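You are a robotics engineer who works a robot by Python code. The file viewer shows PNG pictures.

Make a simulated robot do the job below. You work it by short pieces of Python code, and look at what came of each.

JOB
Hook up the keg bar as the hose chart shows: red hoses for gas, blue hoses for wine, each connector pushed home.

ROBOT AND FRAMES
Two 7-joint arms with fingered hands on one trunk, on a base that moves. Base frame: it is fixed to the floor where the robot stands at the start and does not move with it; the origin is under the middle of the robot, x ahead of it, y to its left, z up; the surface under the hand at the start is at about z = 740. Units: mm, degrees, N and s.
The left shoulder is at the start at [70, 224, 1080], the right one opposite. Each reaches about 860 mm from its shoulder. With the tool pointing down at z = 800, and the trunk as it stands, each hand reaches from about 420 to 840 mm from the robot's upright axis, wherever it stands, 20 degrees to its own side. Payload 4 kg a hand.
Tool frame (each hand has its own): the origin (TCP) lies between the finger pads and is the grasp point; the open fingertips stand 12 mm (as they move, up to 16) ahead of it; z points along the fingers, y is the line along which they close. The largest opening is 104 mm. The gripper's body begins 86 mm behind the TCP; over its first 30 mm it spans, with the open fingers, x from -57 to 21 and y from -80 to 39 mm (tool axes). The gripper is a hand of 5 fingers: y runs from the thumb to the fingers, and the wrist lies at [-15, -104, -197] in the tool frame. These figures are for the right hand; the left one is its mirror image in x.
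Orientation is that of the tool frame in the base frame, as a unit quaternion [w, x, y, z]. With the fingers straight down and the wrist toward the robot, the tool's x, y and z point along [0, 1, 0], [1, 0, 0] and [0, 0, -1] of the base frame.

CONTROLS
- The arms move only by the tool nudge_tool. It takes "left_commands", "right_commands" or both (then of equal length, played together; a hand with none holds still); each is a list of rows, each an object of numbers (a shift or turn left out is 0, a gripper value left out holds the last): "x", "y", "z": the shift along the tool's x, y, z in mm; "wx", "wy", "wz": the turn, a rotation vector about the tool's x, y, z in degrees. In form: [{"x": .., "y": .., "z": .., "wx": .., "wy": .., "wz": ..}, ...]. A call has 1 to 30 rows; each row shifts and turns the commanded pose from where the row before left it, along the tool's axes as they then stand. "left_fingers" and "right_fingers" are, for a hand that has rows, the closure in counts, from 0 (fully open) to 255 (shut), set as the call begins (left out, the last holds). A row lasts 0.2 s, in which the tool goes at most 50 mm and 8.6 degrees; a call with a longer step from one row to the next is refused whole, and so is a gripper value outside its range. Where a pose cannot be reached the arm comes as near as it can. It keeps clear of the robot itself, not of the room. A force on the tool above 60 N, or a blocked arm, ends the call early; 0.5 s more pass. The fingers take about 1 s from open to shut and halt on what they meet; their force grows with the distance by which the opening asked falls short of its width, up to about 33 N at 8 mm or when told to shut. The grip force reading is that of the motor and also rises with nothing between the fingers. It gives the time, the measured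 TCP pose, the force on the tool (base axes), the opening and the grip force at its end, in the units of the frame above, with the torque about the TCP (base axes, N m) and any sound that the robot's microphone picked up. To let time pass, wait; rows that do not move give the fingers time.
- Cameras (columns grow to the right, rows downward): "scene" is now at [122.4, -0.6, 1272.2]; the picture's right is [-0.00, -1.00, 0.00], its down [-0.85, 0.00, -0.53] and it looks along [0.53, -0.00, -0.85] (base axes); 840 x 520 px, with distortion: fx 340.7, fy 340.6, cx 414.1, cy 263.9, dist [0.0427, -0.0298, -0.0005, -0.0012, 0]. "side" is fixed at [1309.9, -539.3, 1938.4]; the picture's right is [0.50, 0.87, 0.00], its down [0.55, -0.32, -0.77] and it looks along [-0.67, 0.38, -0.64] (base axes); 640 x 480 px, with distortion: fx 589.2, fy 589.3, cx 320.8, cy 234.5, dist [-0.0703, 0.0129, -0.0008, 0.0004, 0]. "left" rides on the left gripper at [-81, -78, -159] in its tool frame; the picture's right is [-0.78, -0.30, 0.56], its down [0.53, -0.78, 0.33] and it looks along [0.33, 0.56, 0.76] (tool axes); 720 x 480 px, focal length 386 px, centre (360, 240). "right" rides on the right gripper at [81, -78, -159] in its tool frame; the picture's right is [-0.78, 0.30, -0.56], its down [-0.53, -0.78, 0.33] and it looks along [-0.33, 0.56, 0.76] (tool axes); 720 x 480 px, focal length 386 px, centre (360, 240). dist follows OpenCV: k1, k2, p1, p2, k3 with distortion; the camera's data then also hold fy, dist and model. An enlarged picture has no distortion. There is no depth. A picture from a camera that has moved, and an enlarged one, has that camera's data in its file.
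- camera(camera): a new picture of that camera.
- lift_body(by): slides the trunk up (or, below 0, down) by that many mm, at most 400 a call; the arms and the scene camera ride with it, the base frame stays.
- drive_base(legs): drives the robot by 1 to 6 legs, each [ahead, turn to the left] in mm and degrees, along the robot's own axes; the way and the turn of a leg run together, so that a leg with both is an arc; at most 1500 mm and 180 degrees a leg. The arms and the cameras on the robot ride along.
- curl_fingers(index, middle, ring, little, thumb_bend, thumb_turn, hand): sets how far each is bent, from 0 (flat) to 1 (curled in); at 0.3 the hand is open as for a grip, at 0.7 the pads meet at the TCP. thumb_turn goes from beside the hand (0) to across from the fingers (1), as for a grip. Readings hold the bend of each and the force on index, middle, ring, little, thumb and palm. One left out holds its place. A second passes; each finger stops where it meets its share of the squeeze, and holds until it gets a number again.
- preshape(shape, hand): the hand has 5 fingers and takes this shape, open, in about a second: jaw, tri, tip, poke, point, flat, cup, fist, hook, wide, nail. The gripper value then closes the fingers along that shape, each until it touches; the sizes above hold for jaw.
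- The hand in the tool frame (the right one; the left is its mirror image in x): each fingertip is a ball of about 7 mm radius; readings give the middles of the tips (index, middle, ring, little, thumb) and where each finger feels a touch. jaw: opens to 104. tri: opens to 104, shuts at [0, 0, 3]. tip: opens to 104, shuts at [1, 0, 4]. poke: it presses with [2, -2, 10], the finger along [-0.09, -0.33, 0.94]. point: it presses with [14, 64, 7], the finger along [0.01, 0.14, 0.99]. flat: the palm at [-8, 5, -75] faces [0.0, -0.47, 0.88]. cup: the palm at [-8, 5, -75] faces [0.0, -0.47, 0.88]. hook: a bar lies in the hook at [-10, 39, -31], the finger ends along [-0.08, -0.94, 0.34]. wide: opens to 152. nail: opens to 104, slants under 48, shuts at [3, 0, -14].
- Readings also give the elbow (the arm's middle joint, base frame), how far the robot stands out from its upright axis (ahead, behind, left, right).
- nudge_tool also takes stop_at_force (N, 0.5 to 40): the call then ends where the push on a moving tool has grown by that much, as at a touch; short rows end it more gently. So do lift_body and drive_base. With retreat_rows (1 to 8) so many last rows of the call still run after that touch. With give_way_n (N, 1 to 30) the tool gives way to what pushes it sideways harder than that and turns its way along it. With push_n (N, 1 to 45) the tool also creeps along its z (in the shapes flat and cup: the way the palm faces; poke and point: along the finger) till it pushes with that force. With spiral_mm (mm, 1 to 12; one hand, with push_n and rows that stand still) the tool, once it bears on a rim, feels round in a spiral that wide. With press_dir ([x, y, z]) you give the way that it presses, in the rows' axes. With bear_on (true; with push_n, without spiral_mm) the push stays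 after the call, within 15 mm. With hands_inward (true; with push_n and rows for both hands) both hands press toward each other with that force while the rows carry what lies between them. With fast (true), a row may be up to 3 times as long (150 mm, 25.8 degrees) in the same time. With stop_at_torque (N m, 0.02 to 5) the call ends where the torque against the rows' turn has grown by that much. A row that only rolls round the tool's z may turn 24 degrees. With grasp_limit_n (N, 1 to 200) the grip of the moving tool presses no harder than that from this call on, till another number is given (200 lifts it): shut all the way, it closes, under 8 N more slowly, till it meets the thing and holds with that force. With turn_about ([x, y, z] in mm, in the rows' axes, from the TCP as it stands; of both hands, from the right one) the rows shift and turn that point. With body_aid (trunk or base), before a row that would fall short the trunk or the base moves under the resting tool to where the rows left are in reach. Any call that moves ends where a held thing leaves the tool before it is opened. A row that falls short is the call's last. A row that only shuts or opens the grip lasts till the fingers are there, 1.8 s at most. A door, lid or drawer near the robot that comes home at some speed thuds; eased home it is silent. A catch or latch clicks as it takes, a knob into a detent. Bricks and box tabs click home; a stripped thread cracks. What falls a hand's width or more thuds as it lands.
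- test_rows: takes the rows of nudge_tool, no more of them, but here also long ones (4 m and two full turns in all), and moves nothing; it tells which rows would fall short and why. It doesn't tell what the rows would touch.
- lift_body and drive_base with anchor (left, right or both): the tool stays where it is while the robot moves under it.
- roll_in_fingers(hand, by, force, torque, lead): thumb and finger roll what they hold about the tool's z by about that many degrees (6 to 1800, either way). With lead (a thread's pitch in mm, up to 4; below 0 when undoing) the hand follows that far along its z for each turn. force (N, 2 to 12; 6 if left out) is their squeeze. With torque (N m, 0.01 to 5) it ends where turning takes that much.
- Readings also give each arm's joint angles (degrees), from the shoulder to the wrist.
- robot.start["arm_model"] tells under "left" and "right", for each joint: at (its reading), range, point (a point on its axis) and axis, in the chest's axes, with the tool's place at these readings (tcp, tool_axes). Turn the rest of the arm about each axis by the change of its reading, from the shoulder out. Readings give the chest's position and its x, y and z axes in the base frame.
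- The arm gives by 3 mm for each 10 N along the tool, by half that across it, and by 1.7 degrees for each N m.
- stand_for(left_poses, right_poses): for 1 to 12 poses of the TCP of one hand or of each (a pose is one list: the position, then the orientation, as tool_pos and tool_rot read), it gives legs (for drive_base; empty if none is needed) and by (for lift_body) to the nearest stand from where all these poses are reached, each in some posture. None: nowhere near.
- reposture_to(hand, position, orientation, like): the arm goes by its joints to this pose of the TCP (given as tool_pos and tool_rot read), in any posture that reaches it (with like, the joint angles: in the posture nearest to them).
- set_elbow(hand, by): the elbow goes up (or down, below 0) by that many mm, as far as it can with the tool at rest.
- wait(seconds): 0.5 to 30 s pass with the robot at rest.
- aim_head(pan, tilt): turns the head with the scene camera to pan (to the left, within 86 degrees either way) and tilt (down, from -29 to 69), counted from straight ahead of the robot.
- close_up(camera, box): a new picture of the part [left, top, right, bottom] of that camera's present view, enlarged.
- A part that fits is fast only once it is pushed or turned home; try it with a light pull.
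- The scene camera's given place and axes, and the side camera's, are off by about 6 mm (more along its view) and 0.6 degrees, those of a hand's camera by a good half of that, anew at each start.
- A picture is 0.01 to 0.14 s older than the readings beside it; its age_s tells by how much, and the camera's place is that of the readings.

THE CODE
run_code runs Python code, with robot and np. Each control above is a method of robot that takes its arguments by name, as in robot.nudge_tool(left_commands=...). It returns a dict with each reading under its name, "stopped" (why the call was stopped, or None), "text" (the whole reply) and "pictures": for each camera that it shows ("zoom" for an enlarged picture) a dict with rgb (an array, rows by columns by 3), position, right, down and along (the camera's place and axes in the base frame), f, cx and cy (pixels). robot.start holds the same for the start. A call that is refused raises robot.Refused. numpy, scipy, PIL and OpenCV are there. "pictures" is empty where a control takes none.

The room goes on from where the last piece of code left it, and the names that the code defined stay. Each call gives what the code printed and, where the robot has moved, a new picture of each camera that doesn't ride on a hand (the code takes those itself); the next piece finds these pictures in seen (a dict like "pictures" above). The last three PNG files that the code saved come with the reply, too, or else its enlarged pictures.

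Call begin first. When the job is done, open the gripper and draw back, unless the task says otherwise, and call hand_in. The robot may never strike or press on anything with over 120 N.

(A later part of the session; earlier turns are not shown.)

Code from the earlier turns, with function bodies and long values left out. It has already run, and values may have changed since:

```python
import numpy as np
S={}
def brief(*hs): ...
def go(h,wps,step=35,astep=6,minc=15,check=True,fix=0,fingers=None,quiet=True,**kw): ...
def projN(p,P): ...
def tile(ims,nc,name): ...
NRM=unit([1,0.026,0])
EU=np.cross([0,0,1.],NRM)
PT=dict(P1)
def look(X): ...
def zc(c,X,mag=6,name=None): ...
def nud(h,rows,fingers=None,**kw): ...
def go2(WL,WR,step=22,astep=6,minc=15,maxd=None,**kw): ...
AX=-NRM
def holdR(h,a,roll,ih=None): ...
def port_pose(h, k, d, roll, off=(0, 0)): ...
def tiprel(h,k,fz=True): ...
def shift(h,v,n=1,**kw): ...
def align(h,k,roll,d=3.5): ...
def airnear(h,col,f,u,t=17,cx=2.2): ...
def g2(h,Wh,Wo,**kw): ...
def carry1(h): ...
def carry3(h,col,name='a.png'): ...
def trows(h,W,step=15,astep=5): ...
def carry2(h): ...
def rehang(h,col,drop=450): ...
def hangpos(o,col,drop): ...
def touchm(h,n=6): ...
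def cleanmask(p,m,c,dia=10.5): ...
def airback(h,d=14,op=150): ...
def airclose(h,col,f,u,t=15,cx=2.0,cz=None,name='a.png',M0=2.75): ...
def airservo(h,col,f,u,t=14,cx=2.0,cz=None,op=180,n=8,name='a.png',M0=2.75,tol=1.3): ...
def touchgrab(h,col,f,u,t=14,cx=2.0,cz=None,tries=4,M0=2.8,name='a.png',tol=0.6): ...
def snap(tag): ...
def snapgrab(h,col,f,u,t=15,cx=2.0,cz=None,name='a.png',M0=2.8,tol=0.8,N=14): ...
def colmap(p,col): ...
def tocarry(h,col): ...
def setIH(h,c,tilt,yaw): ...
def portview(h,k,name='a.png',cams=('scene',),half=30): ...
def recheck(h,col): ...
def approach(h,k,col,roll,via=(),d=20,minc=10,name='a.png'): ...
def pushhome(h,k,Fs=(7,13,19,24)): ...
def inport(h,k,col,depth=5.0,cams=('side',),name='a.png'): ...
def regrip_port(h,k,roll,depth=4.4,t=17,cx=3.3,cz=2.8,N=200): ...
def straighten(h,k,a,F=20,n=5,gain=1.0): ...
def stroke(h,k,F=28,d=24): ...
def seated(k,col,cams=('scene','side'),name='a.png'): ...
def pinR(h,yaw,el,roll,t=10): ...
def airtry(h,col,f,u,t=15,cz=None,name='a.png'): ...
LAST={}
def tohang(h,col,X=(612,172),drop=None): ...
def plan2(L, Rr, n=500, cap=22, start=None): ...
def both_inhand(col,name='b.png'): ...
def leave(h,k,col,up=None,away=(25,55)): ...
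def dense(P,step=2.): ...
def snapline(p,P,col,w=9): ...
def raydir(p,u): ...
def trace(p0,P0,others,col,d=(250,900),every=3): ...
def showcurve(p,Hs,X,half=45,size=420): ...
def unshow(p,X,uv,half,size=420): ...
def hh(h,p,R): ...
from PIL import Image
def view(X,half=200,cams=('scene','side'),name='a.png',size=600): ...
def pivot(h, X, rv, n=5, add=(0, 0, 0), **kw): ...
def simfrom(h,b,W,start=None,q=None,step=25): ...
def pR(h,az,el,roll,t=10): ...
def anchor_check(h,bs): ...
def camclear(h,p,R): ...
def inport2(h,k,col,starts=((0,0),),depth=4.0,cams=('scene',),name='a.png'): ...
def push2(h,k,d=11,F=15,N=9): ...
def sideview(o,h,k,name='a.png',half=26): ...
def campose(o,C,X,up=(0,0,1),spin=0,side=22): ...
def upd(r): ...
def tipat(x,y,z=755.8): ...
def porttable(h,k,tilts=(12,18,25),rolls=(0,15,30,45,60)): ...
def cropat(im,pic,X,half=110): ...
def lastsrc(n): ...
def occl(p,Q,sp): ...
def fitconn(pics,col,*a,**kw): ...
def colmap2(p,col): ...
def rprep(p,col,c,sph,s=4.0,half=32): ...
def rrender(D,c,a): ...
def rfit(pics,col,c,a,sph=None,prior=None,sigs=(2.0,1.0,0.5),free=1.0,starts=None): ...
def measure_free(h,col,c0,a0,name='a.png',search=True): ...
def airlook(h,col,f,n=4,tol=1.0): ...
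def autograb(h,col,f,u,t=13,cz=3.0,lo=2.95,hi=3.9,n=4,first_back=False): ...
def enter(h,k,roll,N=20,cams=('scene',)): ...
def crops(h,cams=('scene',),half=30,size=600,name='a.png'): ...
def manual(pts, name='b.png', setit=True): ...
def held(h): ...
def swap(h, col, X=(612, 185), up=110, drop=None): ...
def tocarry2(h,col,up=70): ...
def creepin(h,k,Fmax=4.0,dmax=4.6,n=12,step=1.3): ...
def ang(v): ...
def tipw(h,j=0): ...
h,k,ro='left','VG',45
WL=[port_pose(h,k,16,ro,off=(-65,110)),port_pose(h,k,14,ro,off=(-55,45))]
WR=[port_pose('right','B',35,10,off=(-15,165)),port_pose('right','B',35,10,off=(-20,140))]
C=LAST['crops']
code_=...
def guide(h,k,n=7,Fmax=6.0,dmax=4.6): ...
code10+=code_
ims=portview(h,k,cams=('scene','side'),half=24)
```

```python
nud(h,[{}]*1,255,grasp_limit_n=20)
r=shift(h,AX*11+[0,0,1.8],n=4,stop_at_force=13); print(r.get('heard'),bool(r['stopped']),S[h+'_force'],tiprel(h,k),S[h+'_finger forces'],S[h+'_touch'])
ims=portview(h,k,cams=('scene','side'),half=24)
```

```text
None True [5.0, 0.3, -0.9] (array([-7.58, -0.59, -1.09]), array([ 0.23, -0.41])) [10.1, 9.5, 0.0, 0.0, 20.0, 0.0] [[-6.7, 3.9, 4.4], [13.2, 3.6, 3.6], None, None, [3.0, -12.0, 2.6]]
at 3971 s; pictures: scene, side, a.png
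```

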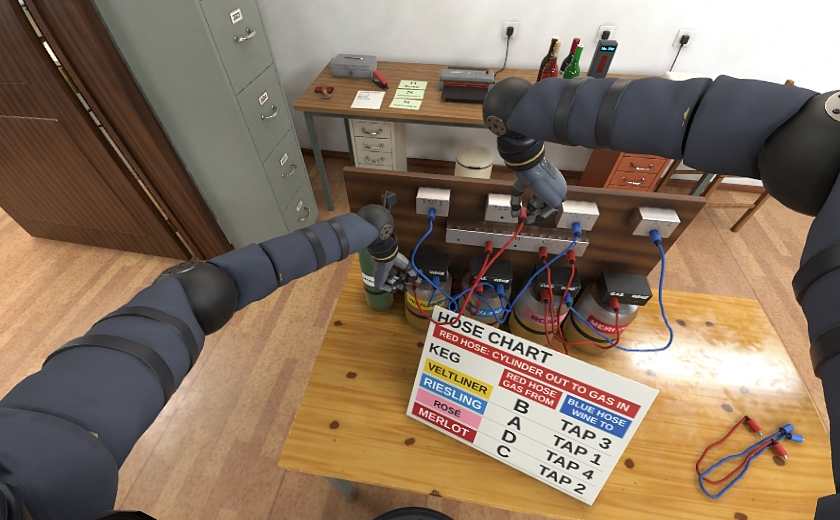

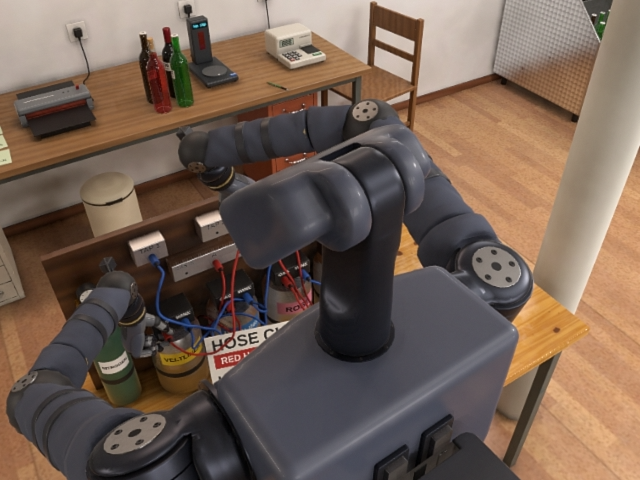

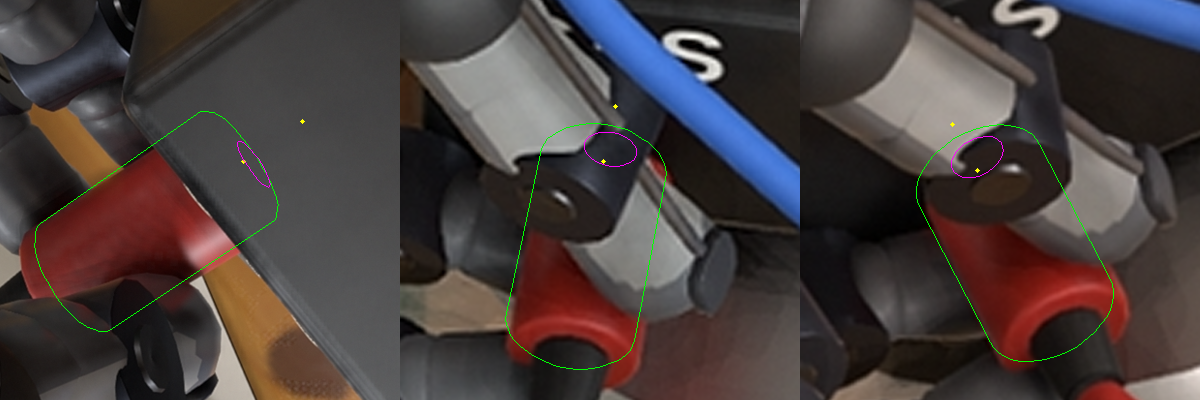

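```python
shift(h,NRM*1.5); nud(h,[{}]*5,195); print(S[h+'_force'],S[h+'_finger forces']); shift(h,NRM*4)
ok=regrip_port(h,k,ro,depth=5.0,t=18,cx=9.5,cz=5.2); print(ok,S[h+'_force'])
ims=portview(h,k,cams=('side','scene'),half=26); touchm('right',1)
```

```text
[-0.3, -0.3, 0.0] [0.0, 0.1, 0.0, 0.0, 0.1, 0.1]
regrip err [-1.   0.9  0.4]
regrip err [ 0.3 -0.5  1.1]
regrip err [ 0.2 -0.3 -1.5]
True [0.5, -0.6, 0.2]
   touch z [3.9 2.8 3.1] M 3.27 dz [ 0.2  0.3 -0.2] dx [-0.4 -0.9 -0.4] x [ 8.4 -8.4  0.9] y [ 8.9  7.3 -7.6] gap 10.8 F [4.2, 5.5, 9.8]
at 3978 s; pictures: scene, side, a.png
```

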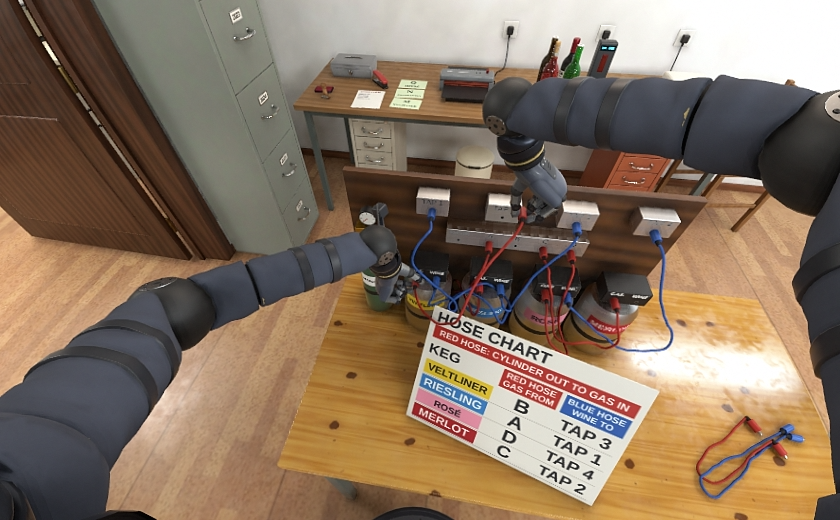

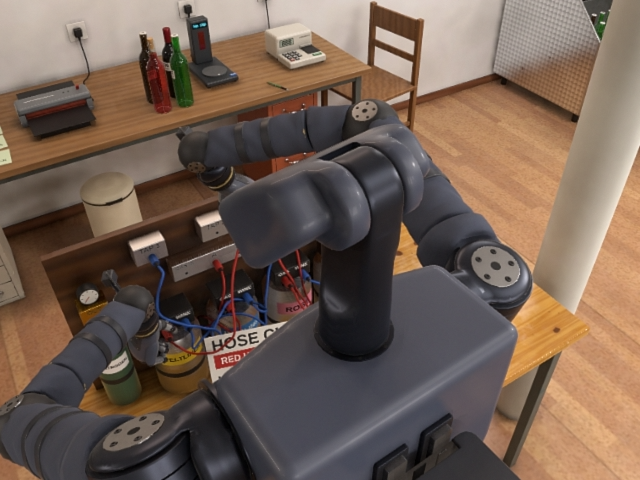

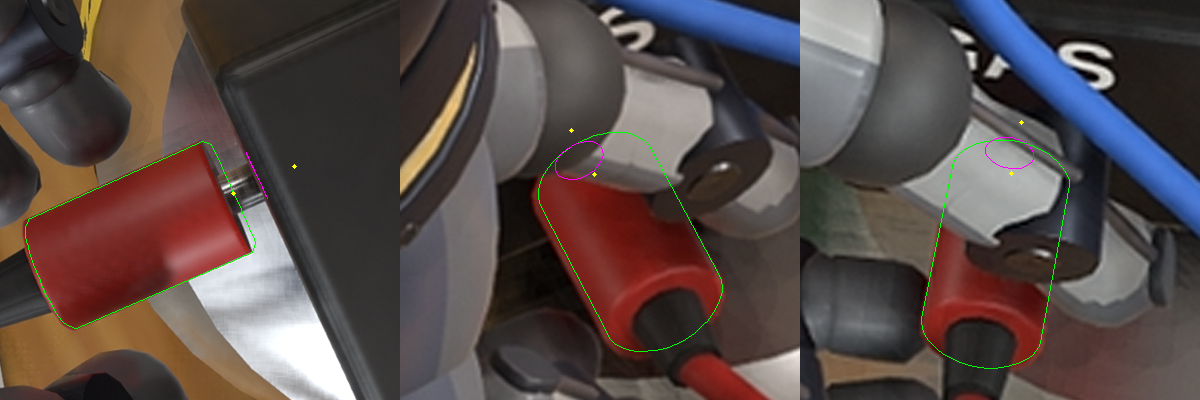

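```python
code_='''
def finish(h,k,d=9,up=1.5,F=16):
    nud(h,[{}]*7,255,grasp_limit_n=9); touchm(h,1); e0,_=tiprel(h,k); print('start',e0)
    r=shift(h,AX*d+np.array([0,0,up-e0[2]*0.7])-EU*e0[1]*0.7,n=4,stop_at_force=F); hs=str(r.get('heard'))
    for i in range(5):
        e,_=tiprel(h,k); Fv=np.array(S[h+'_force']); print('  ',hs,e.round(1),Fv,[S[h+'_finger forces'][j] for j in (0,1,4)])
        if 'snap' in hs: return True
        if not held(h) or i==4: break
        lat=-(EU*e[1]+np.array([0,0,e[2]])); lat*=min(0.7,1.6/max(np.linalg.norm(lat),1e-3))
        r=shift(h,lat+AX*np.clip((F-Fv@NRM)*0.35,0,3)); hs=str(r.get('heard'))
    return False
'''
code10+=code_; exec(code_)
ok=finish(h,k); print(ok); ims=portview(h,k,cams=('scene',),half=26)
```

```text
touch z [4.1 2.8 2.7] M 3.20 dz [-0.3 -0.9 -0.8] dx [ 0.  -4.1 -0.5] x [-9.3  4.9  0.2] y [ 7.2  7.3 -7.3] gap 10.6 F [5.5, 2.8, 7.6]
start [-4.9   0.44  0.43]
   None [-6.3 -1.  -0.9] [11.5 -0.2 -1.1] [6.1, 9.2, 7.1]
   [heard] snap
   snap [-11.   -0.2  -0.5] [ 9.  -1.4 -1.4] [6.4, 7.7, 7.0]
True
at 3982 s; pictures: scene, side, a.png
```

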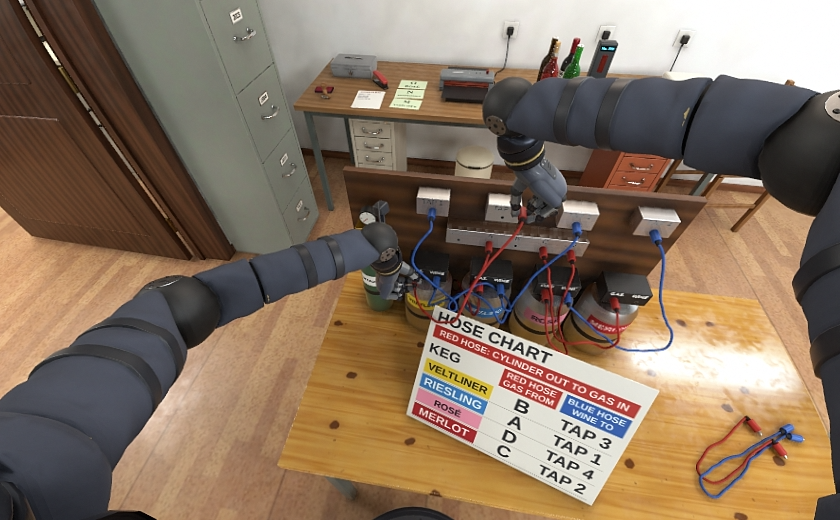

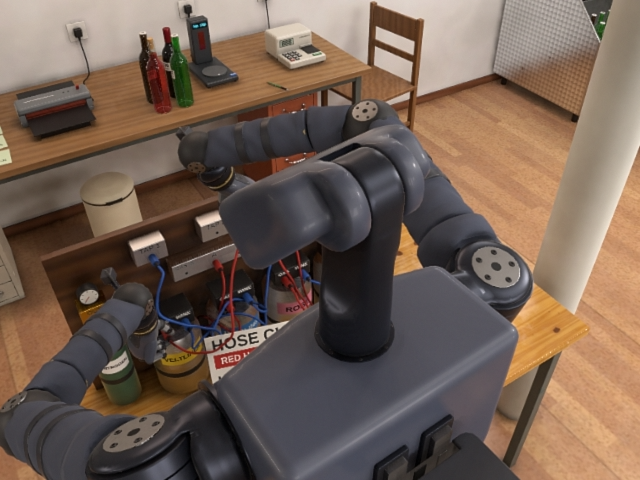

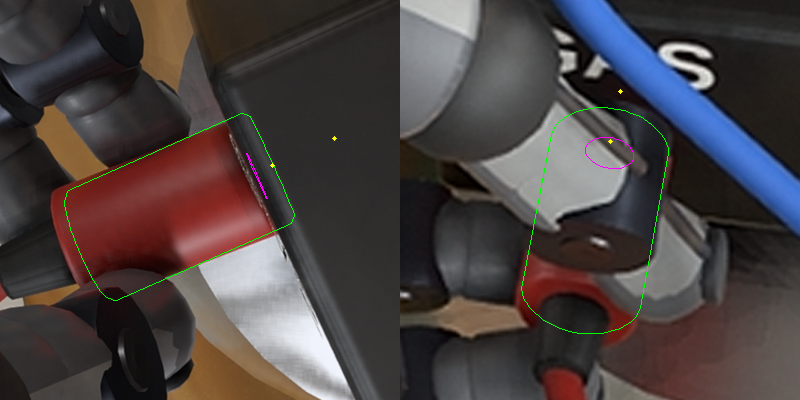

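```python
ok=leave(h,k,'red'); print(ok); touchm('right',2); look([430,-300,1050]); view([440,-330,1040],half=170)
```

```text
pull [] [-4.1, -0.9, -1.9] [-7.63  0.58  1.95]
out []
released True
VG seated: out 10.9 right 1.3 up 0.1 [35, 40]
True
   touch z [3.4 4.7 3. ] M 3.68 dz [-0.7  1.1 -0.3] dx [ 0.   0.4 -0.1] x [ 9.5 -9.  -0.4] y [ 8.   8.3 -6.8] gap 10.3 F [4.5, 4.0, 8.4]
at 4005 s; pictures: scene, side, c.png, a.png
```

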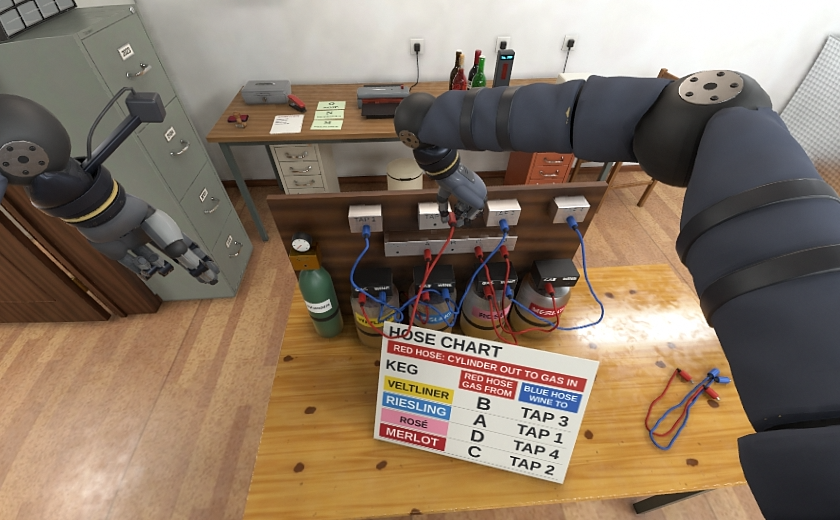

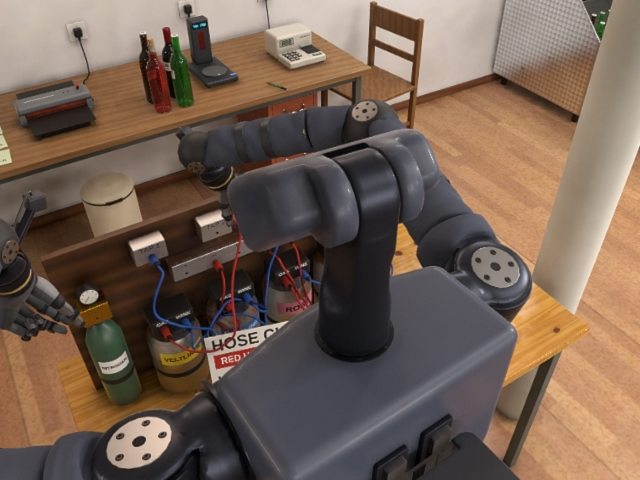

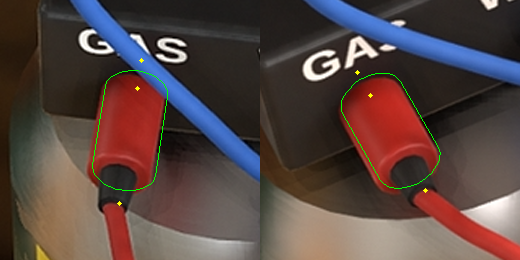

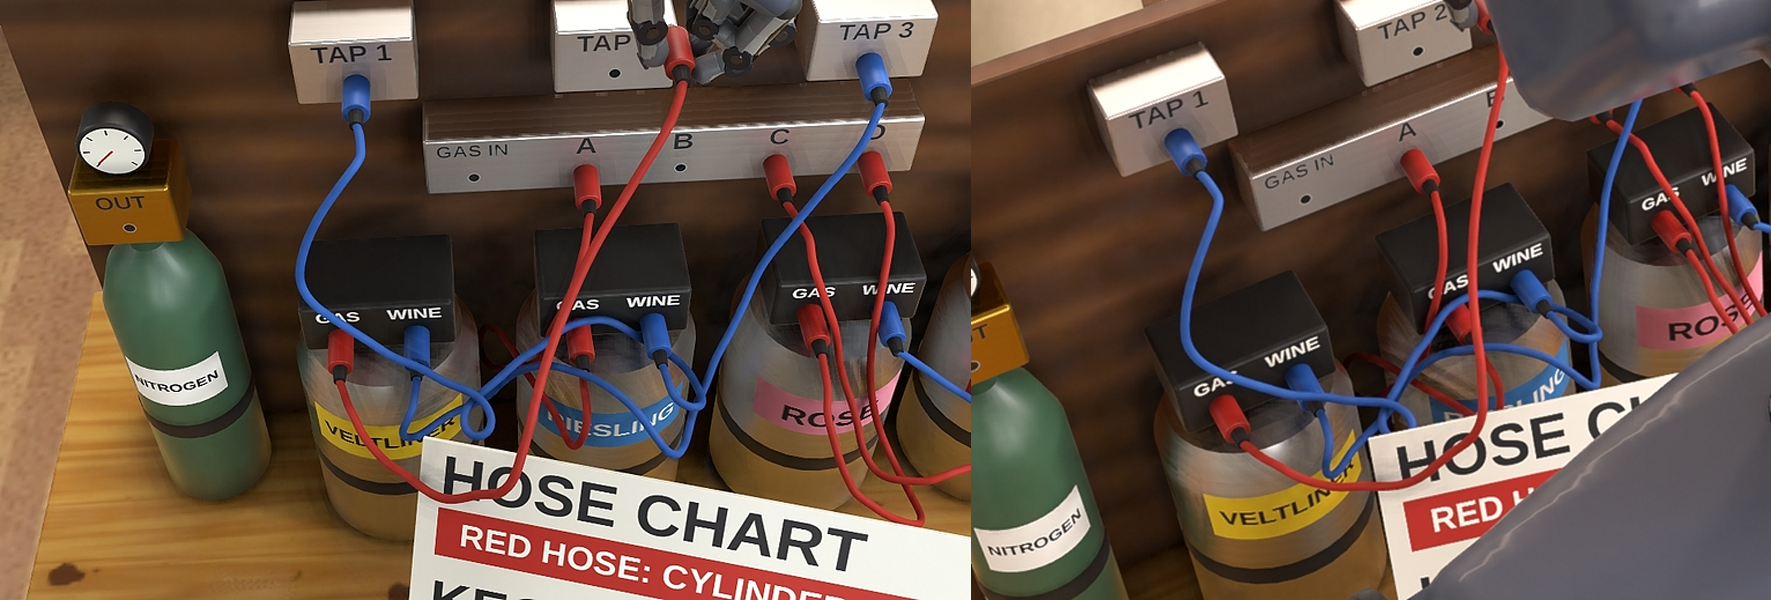

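```python
h,k,ro='right','B',10
RB=holdR(h,AX,25)
r=go(h,[(np.array([450,-320,1200.]),RB),(np.array([450,-420,1235.]),RB),(np.array([410,-430,1335.]),RB)],step=14,minc=15,stop_at_force=2.5); brief(h); touchm(h,1); view([440,-380,1100],half=200)
```

```text
t 4018.6 stopped None base [1036.1 -317.7 -175.4 1397.2]
  right [409.6, -428.8, 1332.8] [-0.054, -0.021, 0.974, -0.218] F [-0.1, -1.1, -0.6] gap 10.5 grip 10.2 q [108.0, -12.0, -94.0, 35.0, 93.0, -105.0, 139.0]
   touch z [4.  4.2 3.3] M 3.83 dz [-0.1  0.2  0. ] dx [-0.6 -1.5  0. ] x [ 8.9 -9.5 -0.3] y [ 8.   8.7 -6.3] gap 10.3 F [4.2, 4.2, 8.2]
at 4020 s; pictures: scene, side, a.png
```

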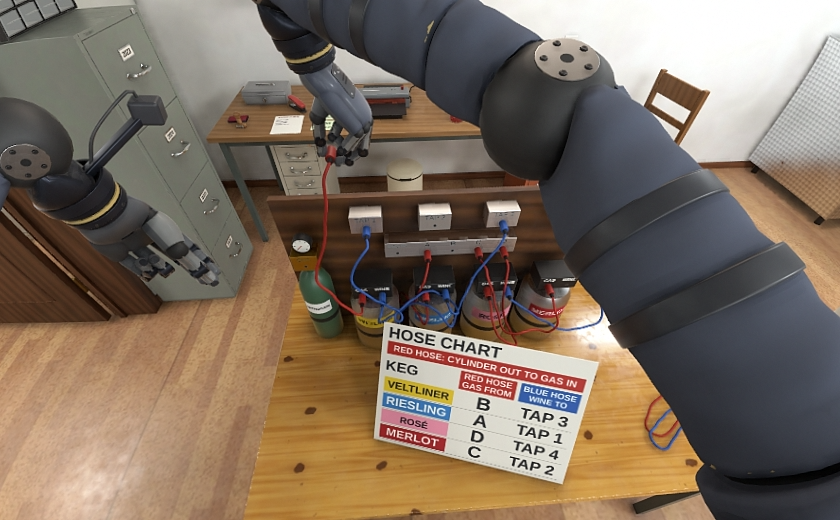

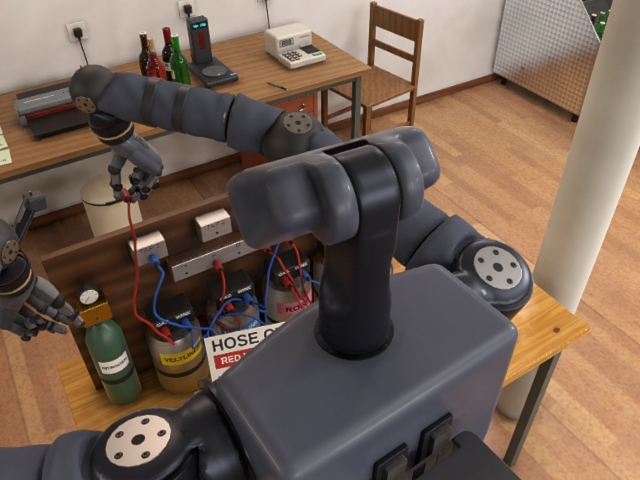

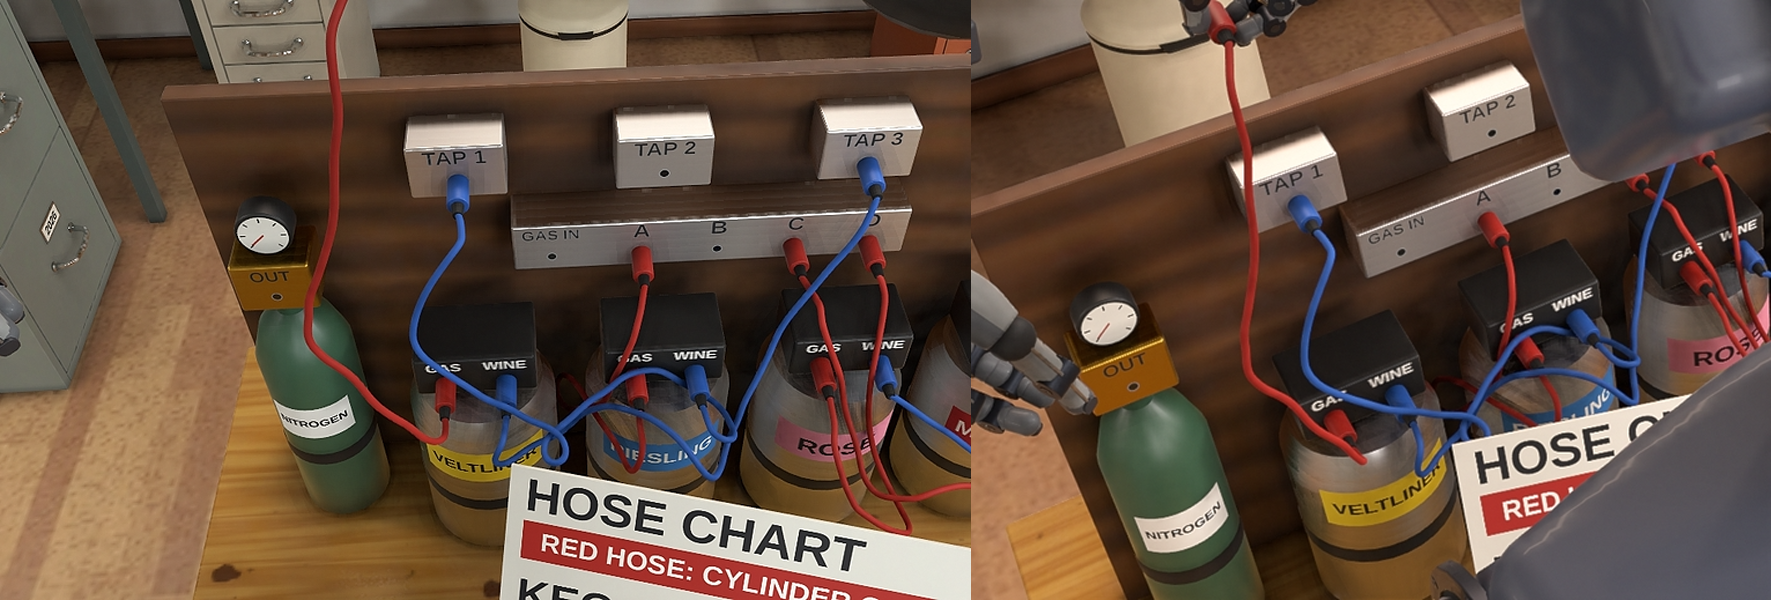

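```python
r=go(h,[(np.array([390,-300,1300.]),RB),port_pose(h,k,32,ro,off=(-5,200)),port_pose(h,k,30,ro,off=(-5,60)),port_pose(h,k,14,ro)],step=20,minc=4); look(PT[k]); print(tiprel(h,k),S[h+'_force']); touchm(h,1)
crops(h,cams=('scene','side'),half=36); C=LAST['crops']
for i in range(3): print(((projN(C['pics'][i],PT[k])-C['Ms'][i][1])*C['Ms'][i][0]+300+[600*i,0]).round())
```

```text
(array([14.08, -1.14,  1.03]), array([-0.18,  0.07])) [-0.7, 0.4, 0.2]
   touch z [4.2 2.8 2.7] M 3.23 dz [ 0.1 -0.7 -0.3] dx [-0.7 -0.3 -0.3] x [ 8.8 -8.8  0.4] y [ 8.   7.1 -7.3] gap 10.3 F [4.2, 4.4, 8.8]
[ 45. 140.]
[847.  97.]
[1379.  134.]
at 4026 s; pictures: scene, side, a.png
```

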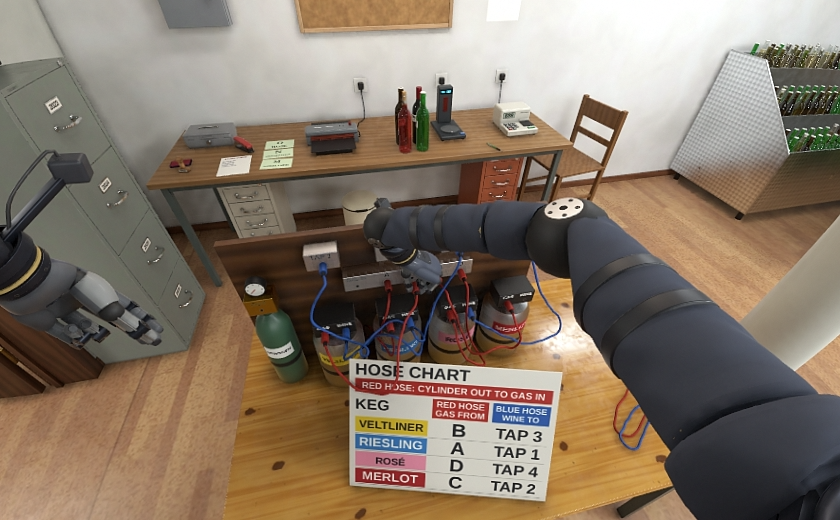

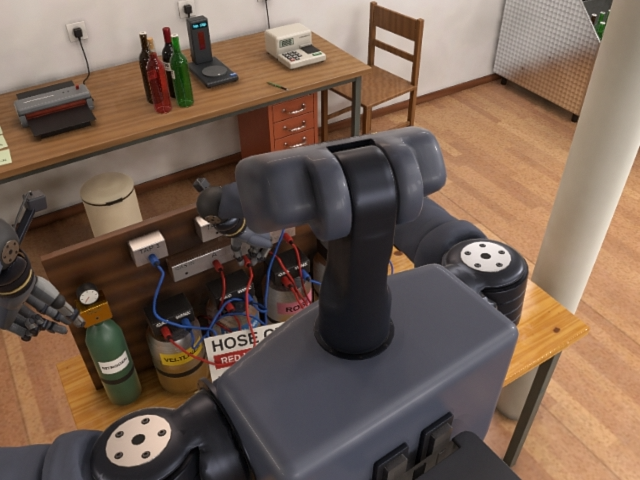

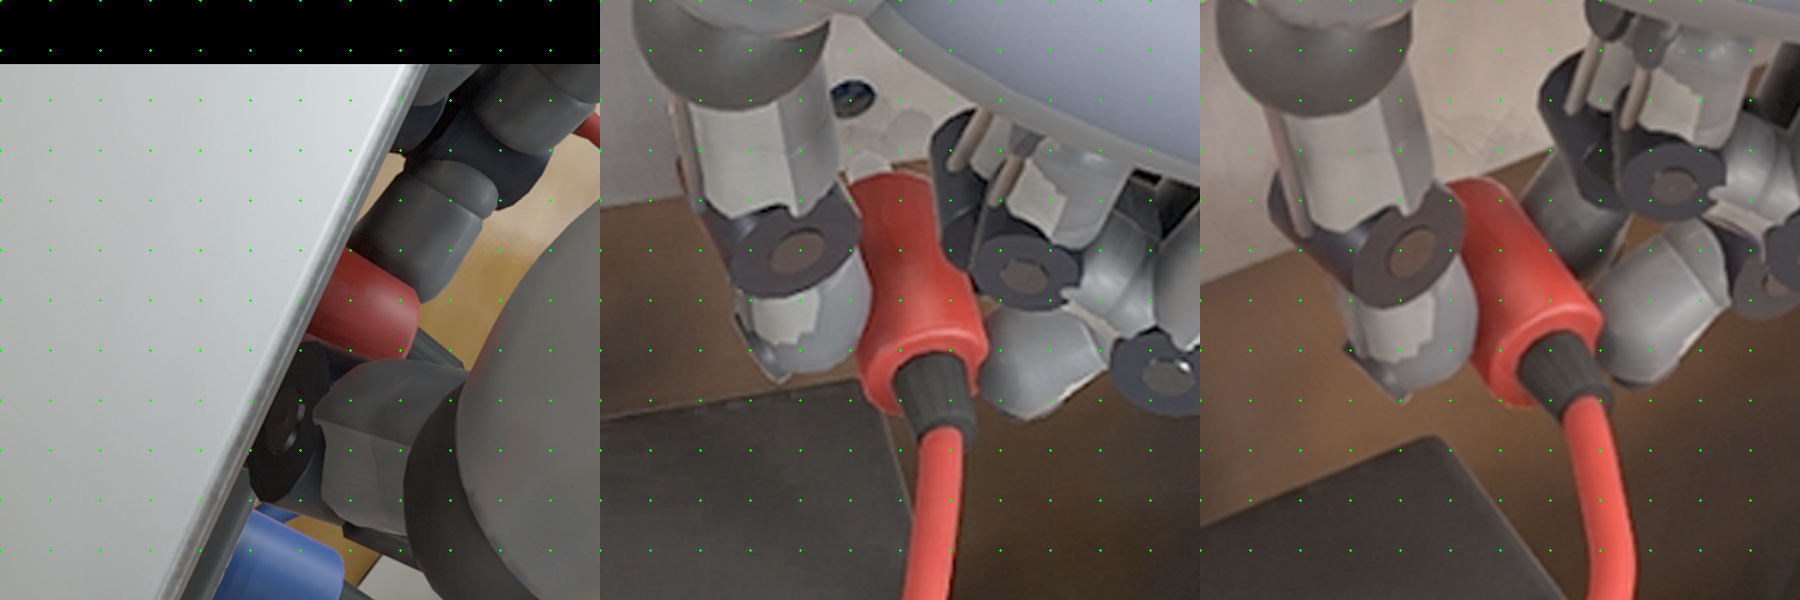

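```python
manual([(0,-13.25,385,346),(1,21.95,868,163),(1,-13.25,926,372),(2,-13.25,1546,358),(2,13.25,1468,230)],name='b.png'); print(tiprel(h,k),camclear(h,*port_pose(h,k,-6,ro)))
```

```text
right c [1.96 0.98 4.74] tilt 5.8 yaw 4.6 tip [23.73  2.73  6.94] res px [ 0.  1.  6.  2. -0.  1.  3. -1. -9. -1.]
(array([13.21,  0.85,  1.16]), array([ 1.89, -0.07])) {'bar': 14, 'plugs': 104}
at 4026 s; pictures: b.png
```

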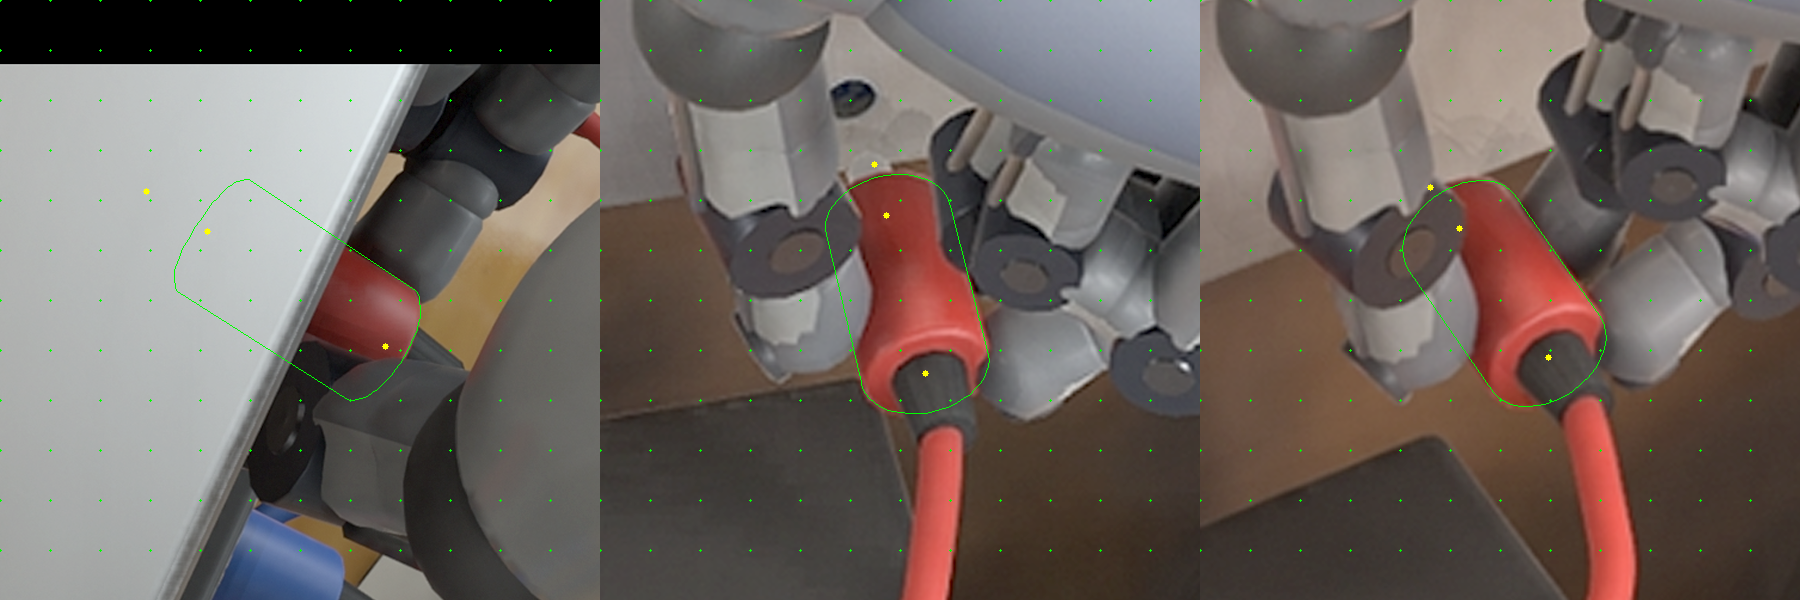

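```python
setIH(h,[1.9,0.6,4.7],5.8,3.2)
ok=align(h,k,ro,d=3.5); nud(h,[{}]*2,255,grasp_limit_n=13); touchm(h,1)
ims=portview(h,k,name=None,cams=('scene',))[1:]
e=creepin(h,k,Fmax=2.5); e=guide(h,k,n=7)
ims+=portview(h,k,name=None,cams=('scene','side'))[1:]; tile(ims,3,'a.png'); touchm(h,1)
```

```text
aligned [ 3.31  0.68 -1.11]
aligned [ 2.84  0.62 -0.7 ]
   touch z [3.2 4.1 2.8] M 3.37 dz [0.5 0.5 0.3] dx [0.  0.2 0.6] x [ 9.1 -9.   0.7] y [ 7.9  7.9 -7.1] gap 10.7 F [5.7, 5.8, 11.4]
   [ 3.2  0.8 -1. ] [ 0.5 -0.3 -0.1] [5.7, 5.8, 11.4]
   [ 0.7 -0.   0.3] [ 0.5 -0.1 -0.8] [5.8, 5.7, 11.6]
   [-0.3 -0.3 -0.2] [ 0.3 -0.5 -0.2] [5.8, 5.8, 11.6]
   [-0.  -0.1  0.8] [2.  1.7 0. ] [6.1, 6.0, 11.5]
   [-0.3  0.3  0.3] [ 3.   0.3 -1.8] [6.6, 6.0, 11.4]
   [-0.3  0.3  0.3] [ 3.   0.3 -1.8] [6.6, 6.0, 11.4]
   [-0.5  0.3 -1.2] [ 1.7  1.1 -1.1] [7.1, 6.0, 11.4]
   [-1.3  0.2 -0.6] [ 2.9  1.4 -1.2] [6.4, 6.0, 11.5]
   [-2.   0.3 -1.3] [2.5 0.9 0.1] [6.5, 6.1, 11.6]
   [-3.  -0.1 -1.3] [4.9 1.  0.9] [6.2, 6.6, 11.9]
   [-3.1 -0.1 -1.2] [ 5.5  1.2 -0.4] [6.1, 6.5, 11.8]
   [-4.1  0.9 -1. ] [ 7.5  0.7 -0.4] [5.8, 6.7, 12.1]
   touch z [3.6 2.7 3.5] M 3.27 dz [ 0.5 -1.4  0.1] dx [ 0.1 -0.1 -0.3] x [ 9.4 -9.6  0.2] y [ 8.8  8.7 -7.6] gap 10.6 F [5.8, 6.9, 12.0]
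at 4039 s; pictures: scene, side, a.png
```

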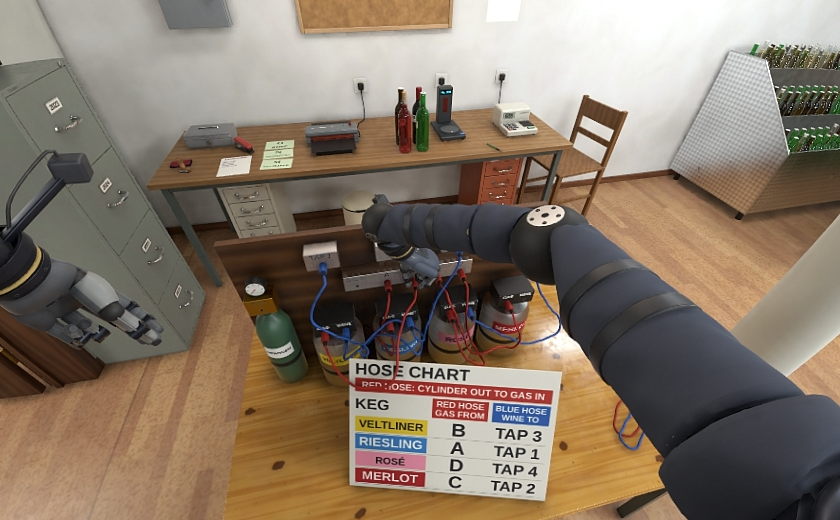

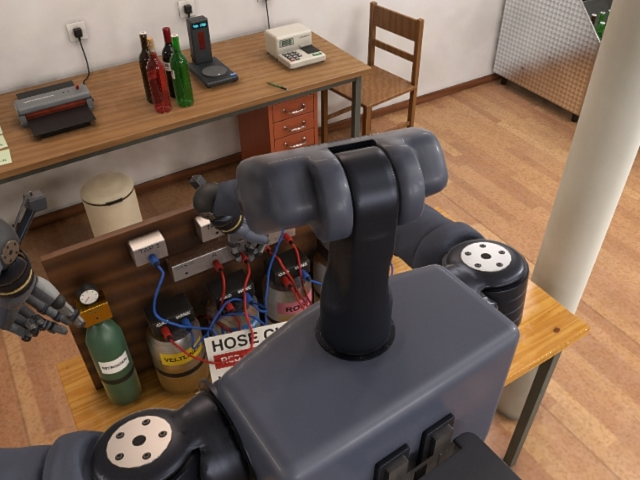

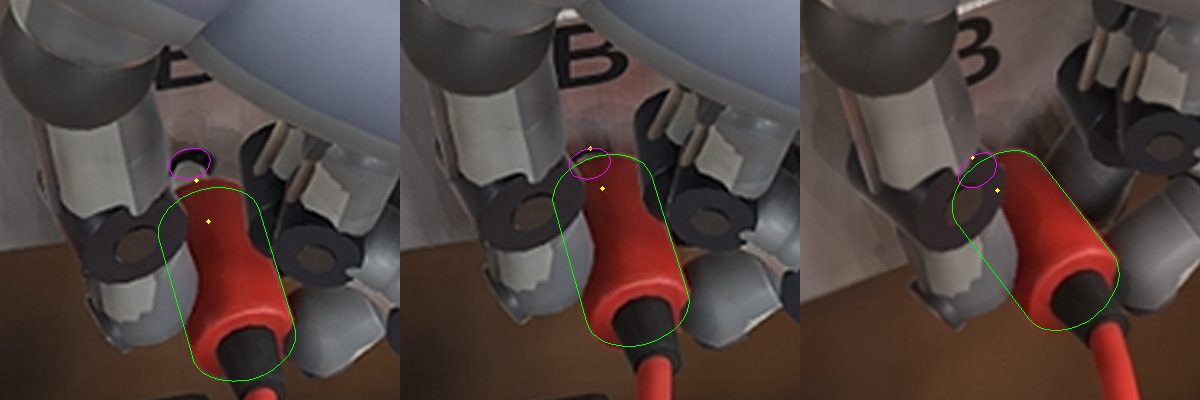

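```python
nud(h,[{}]*1,255,grasp_limit_n=20)
r=shift(h,AX*8+[0,0,1.0],n=3,stop_at_force=13); print(r.get('heard'),bool(r['stopped']),S[h+'_force'],tiprel(h,k),S[h+'_finger forces'])
ims=portview(h,k,cams=('scene',),half=24,name=None)[1:]
if 'snap' not in str(r.get('heard')):
    Fa=np.array(S[h+'_force'])@NRM; shift(h,NRM*max(0,(Fa-3)*0.4),n=2); print(S[h+'_force'])
    nud(h,[{}]*5,198); print(S[h+'_force'],S[h+'_finger forces']); shift(h,NRM*4)
    ok=regrip_port(h,k,ro,depth=5.2,t=18,cx=9.5,cz=5.2); print(ok,S[h+'_force'])
    ims+=portview(h,k,cams=('side','scene'),half=24,name=None)
tile(ims,len(ims),'a.png')
```

```text
None False [12.2, 2.4, -1.1] (array([-8.71,  0.38, -0.19]), array([ 0.07, -0.28])) [11.8, 10.1, 0.1, 0.0, 19.2, 0.0]
[7.4, 1.0, -0.4]
[3.2, -1.9, -0.2] [3.8, 0.0, 0.0, 0.1, 0.0, 0.0]
regrip err [-0.2 -0.4 -0.3]
True [-0.3, -1.4, 0.2]
at 4045 s; pictures: scene, side, a.png
```

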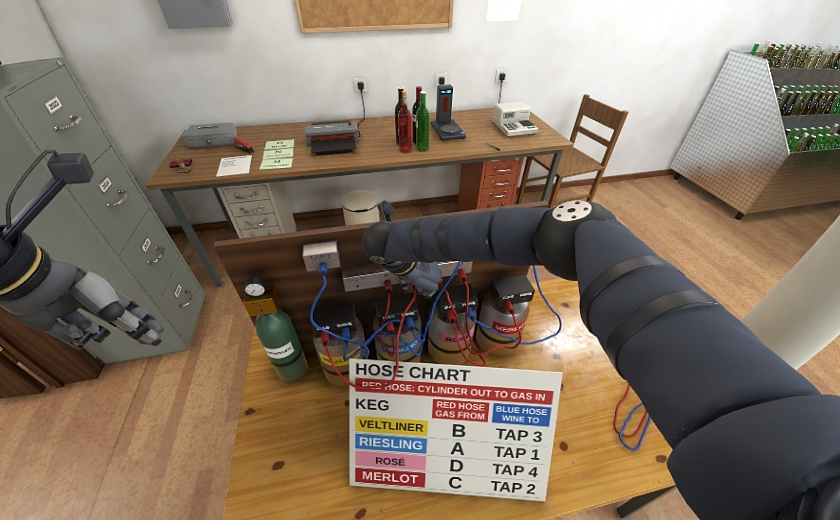

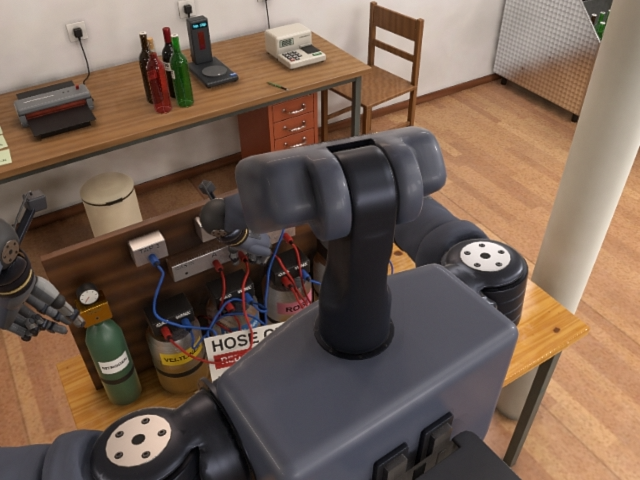

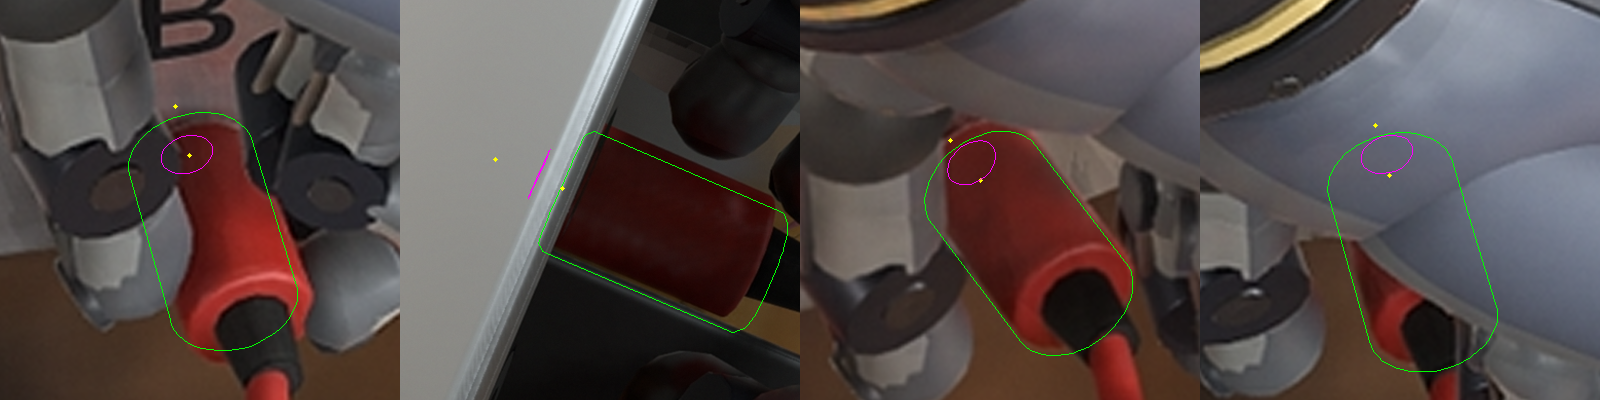

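```python
shift(h,AX*1.8+EU*0.5); ok=finish(h,k,d=7,up=1.0,F=14); print(ok); ims=portview(h,k,cams=('side',),half=24)
```

```text
touch z [4.3 2.1 2.6] M 3.00 dz [-0.3 -0.6  0.2] dx [0.  2.8 0.6] x [ 9.7 -6.5  0.3] y [ 9.2  6.8 -6.2] gap 8.4 F [6.4, 2.9, 7.8]
start [-7.48 -0.48 -0.83]
   [heard] snap
   snap [-9.3  1.2  0.5] [10.8  2.5 -1.7] [5.9, 8.0, 7.6]
True
at 4050 s; pictures: scene, side, a.png
```

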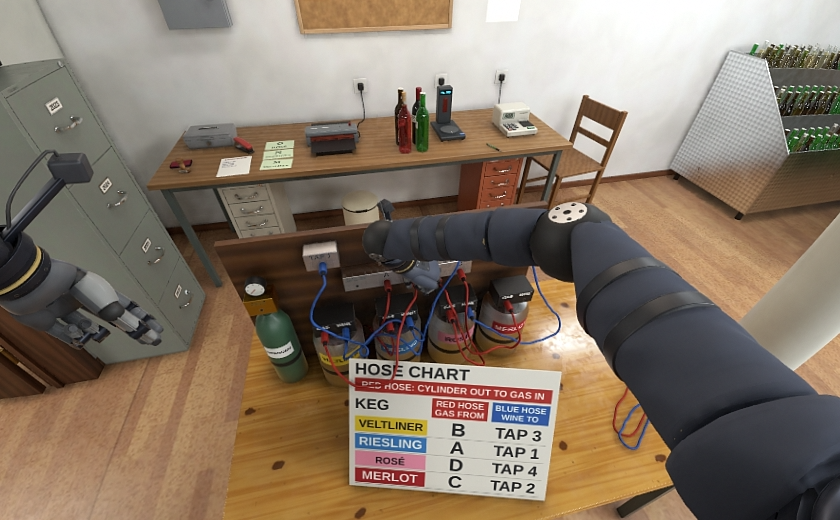

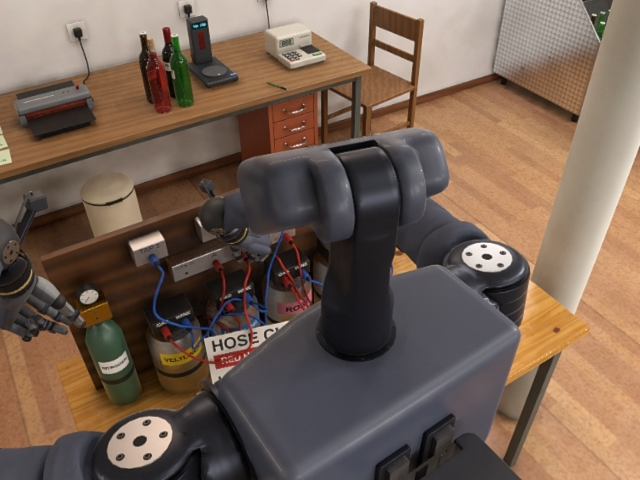

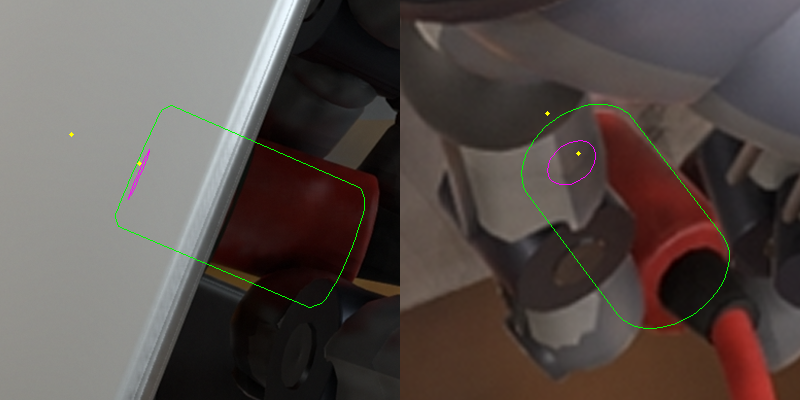

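```python
ok=leave(h,k,'red'); print(ok); look([450,-330,1000])
X=np.array([470,-340,990.]); qa=zc('scene',X,mag=4); qb=zc('side',X,mag=4)
Image.fromarray(np.asarray(qa['rgb']).astype(np.uint8)).save('a.png'); Image.fromarray(np.asarray(qb['rgb']).astype(np.uint8)).save('b.png')
```

```text
pull [] [-2.8, 0.0, 0.9] [-7.51  0.17  0.21]
out []
released True
B seated: out 13.1 right 0.7 up 0.0 [78, 69]
True
at 4069 s; pictures: scene, side, c.png, a.png, b.png
```

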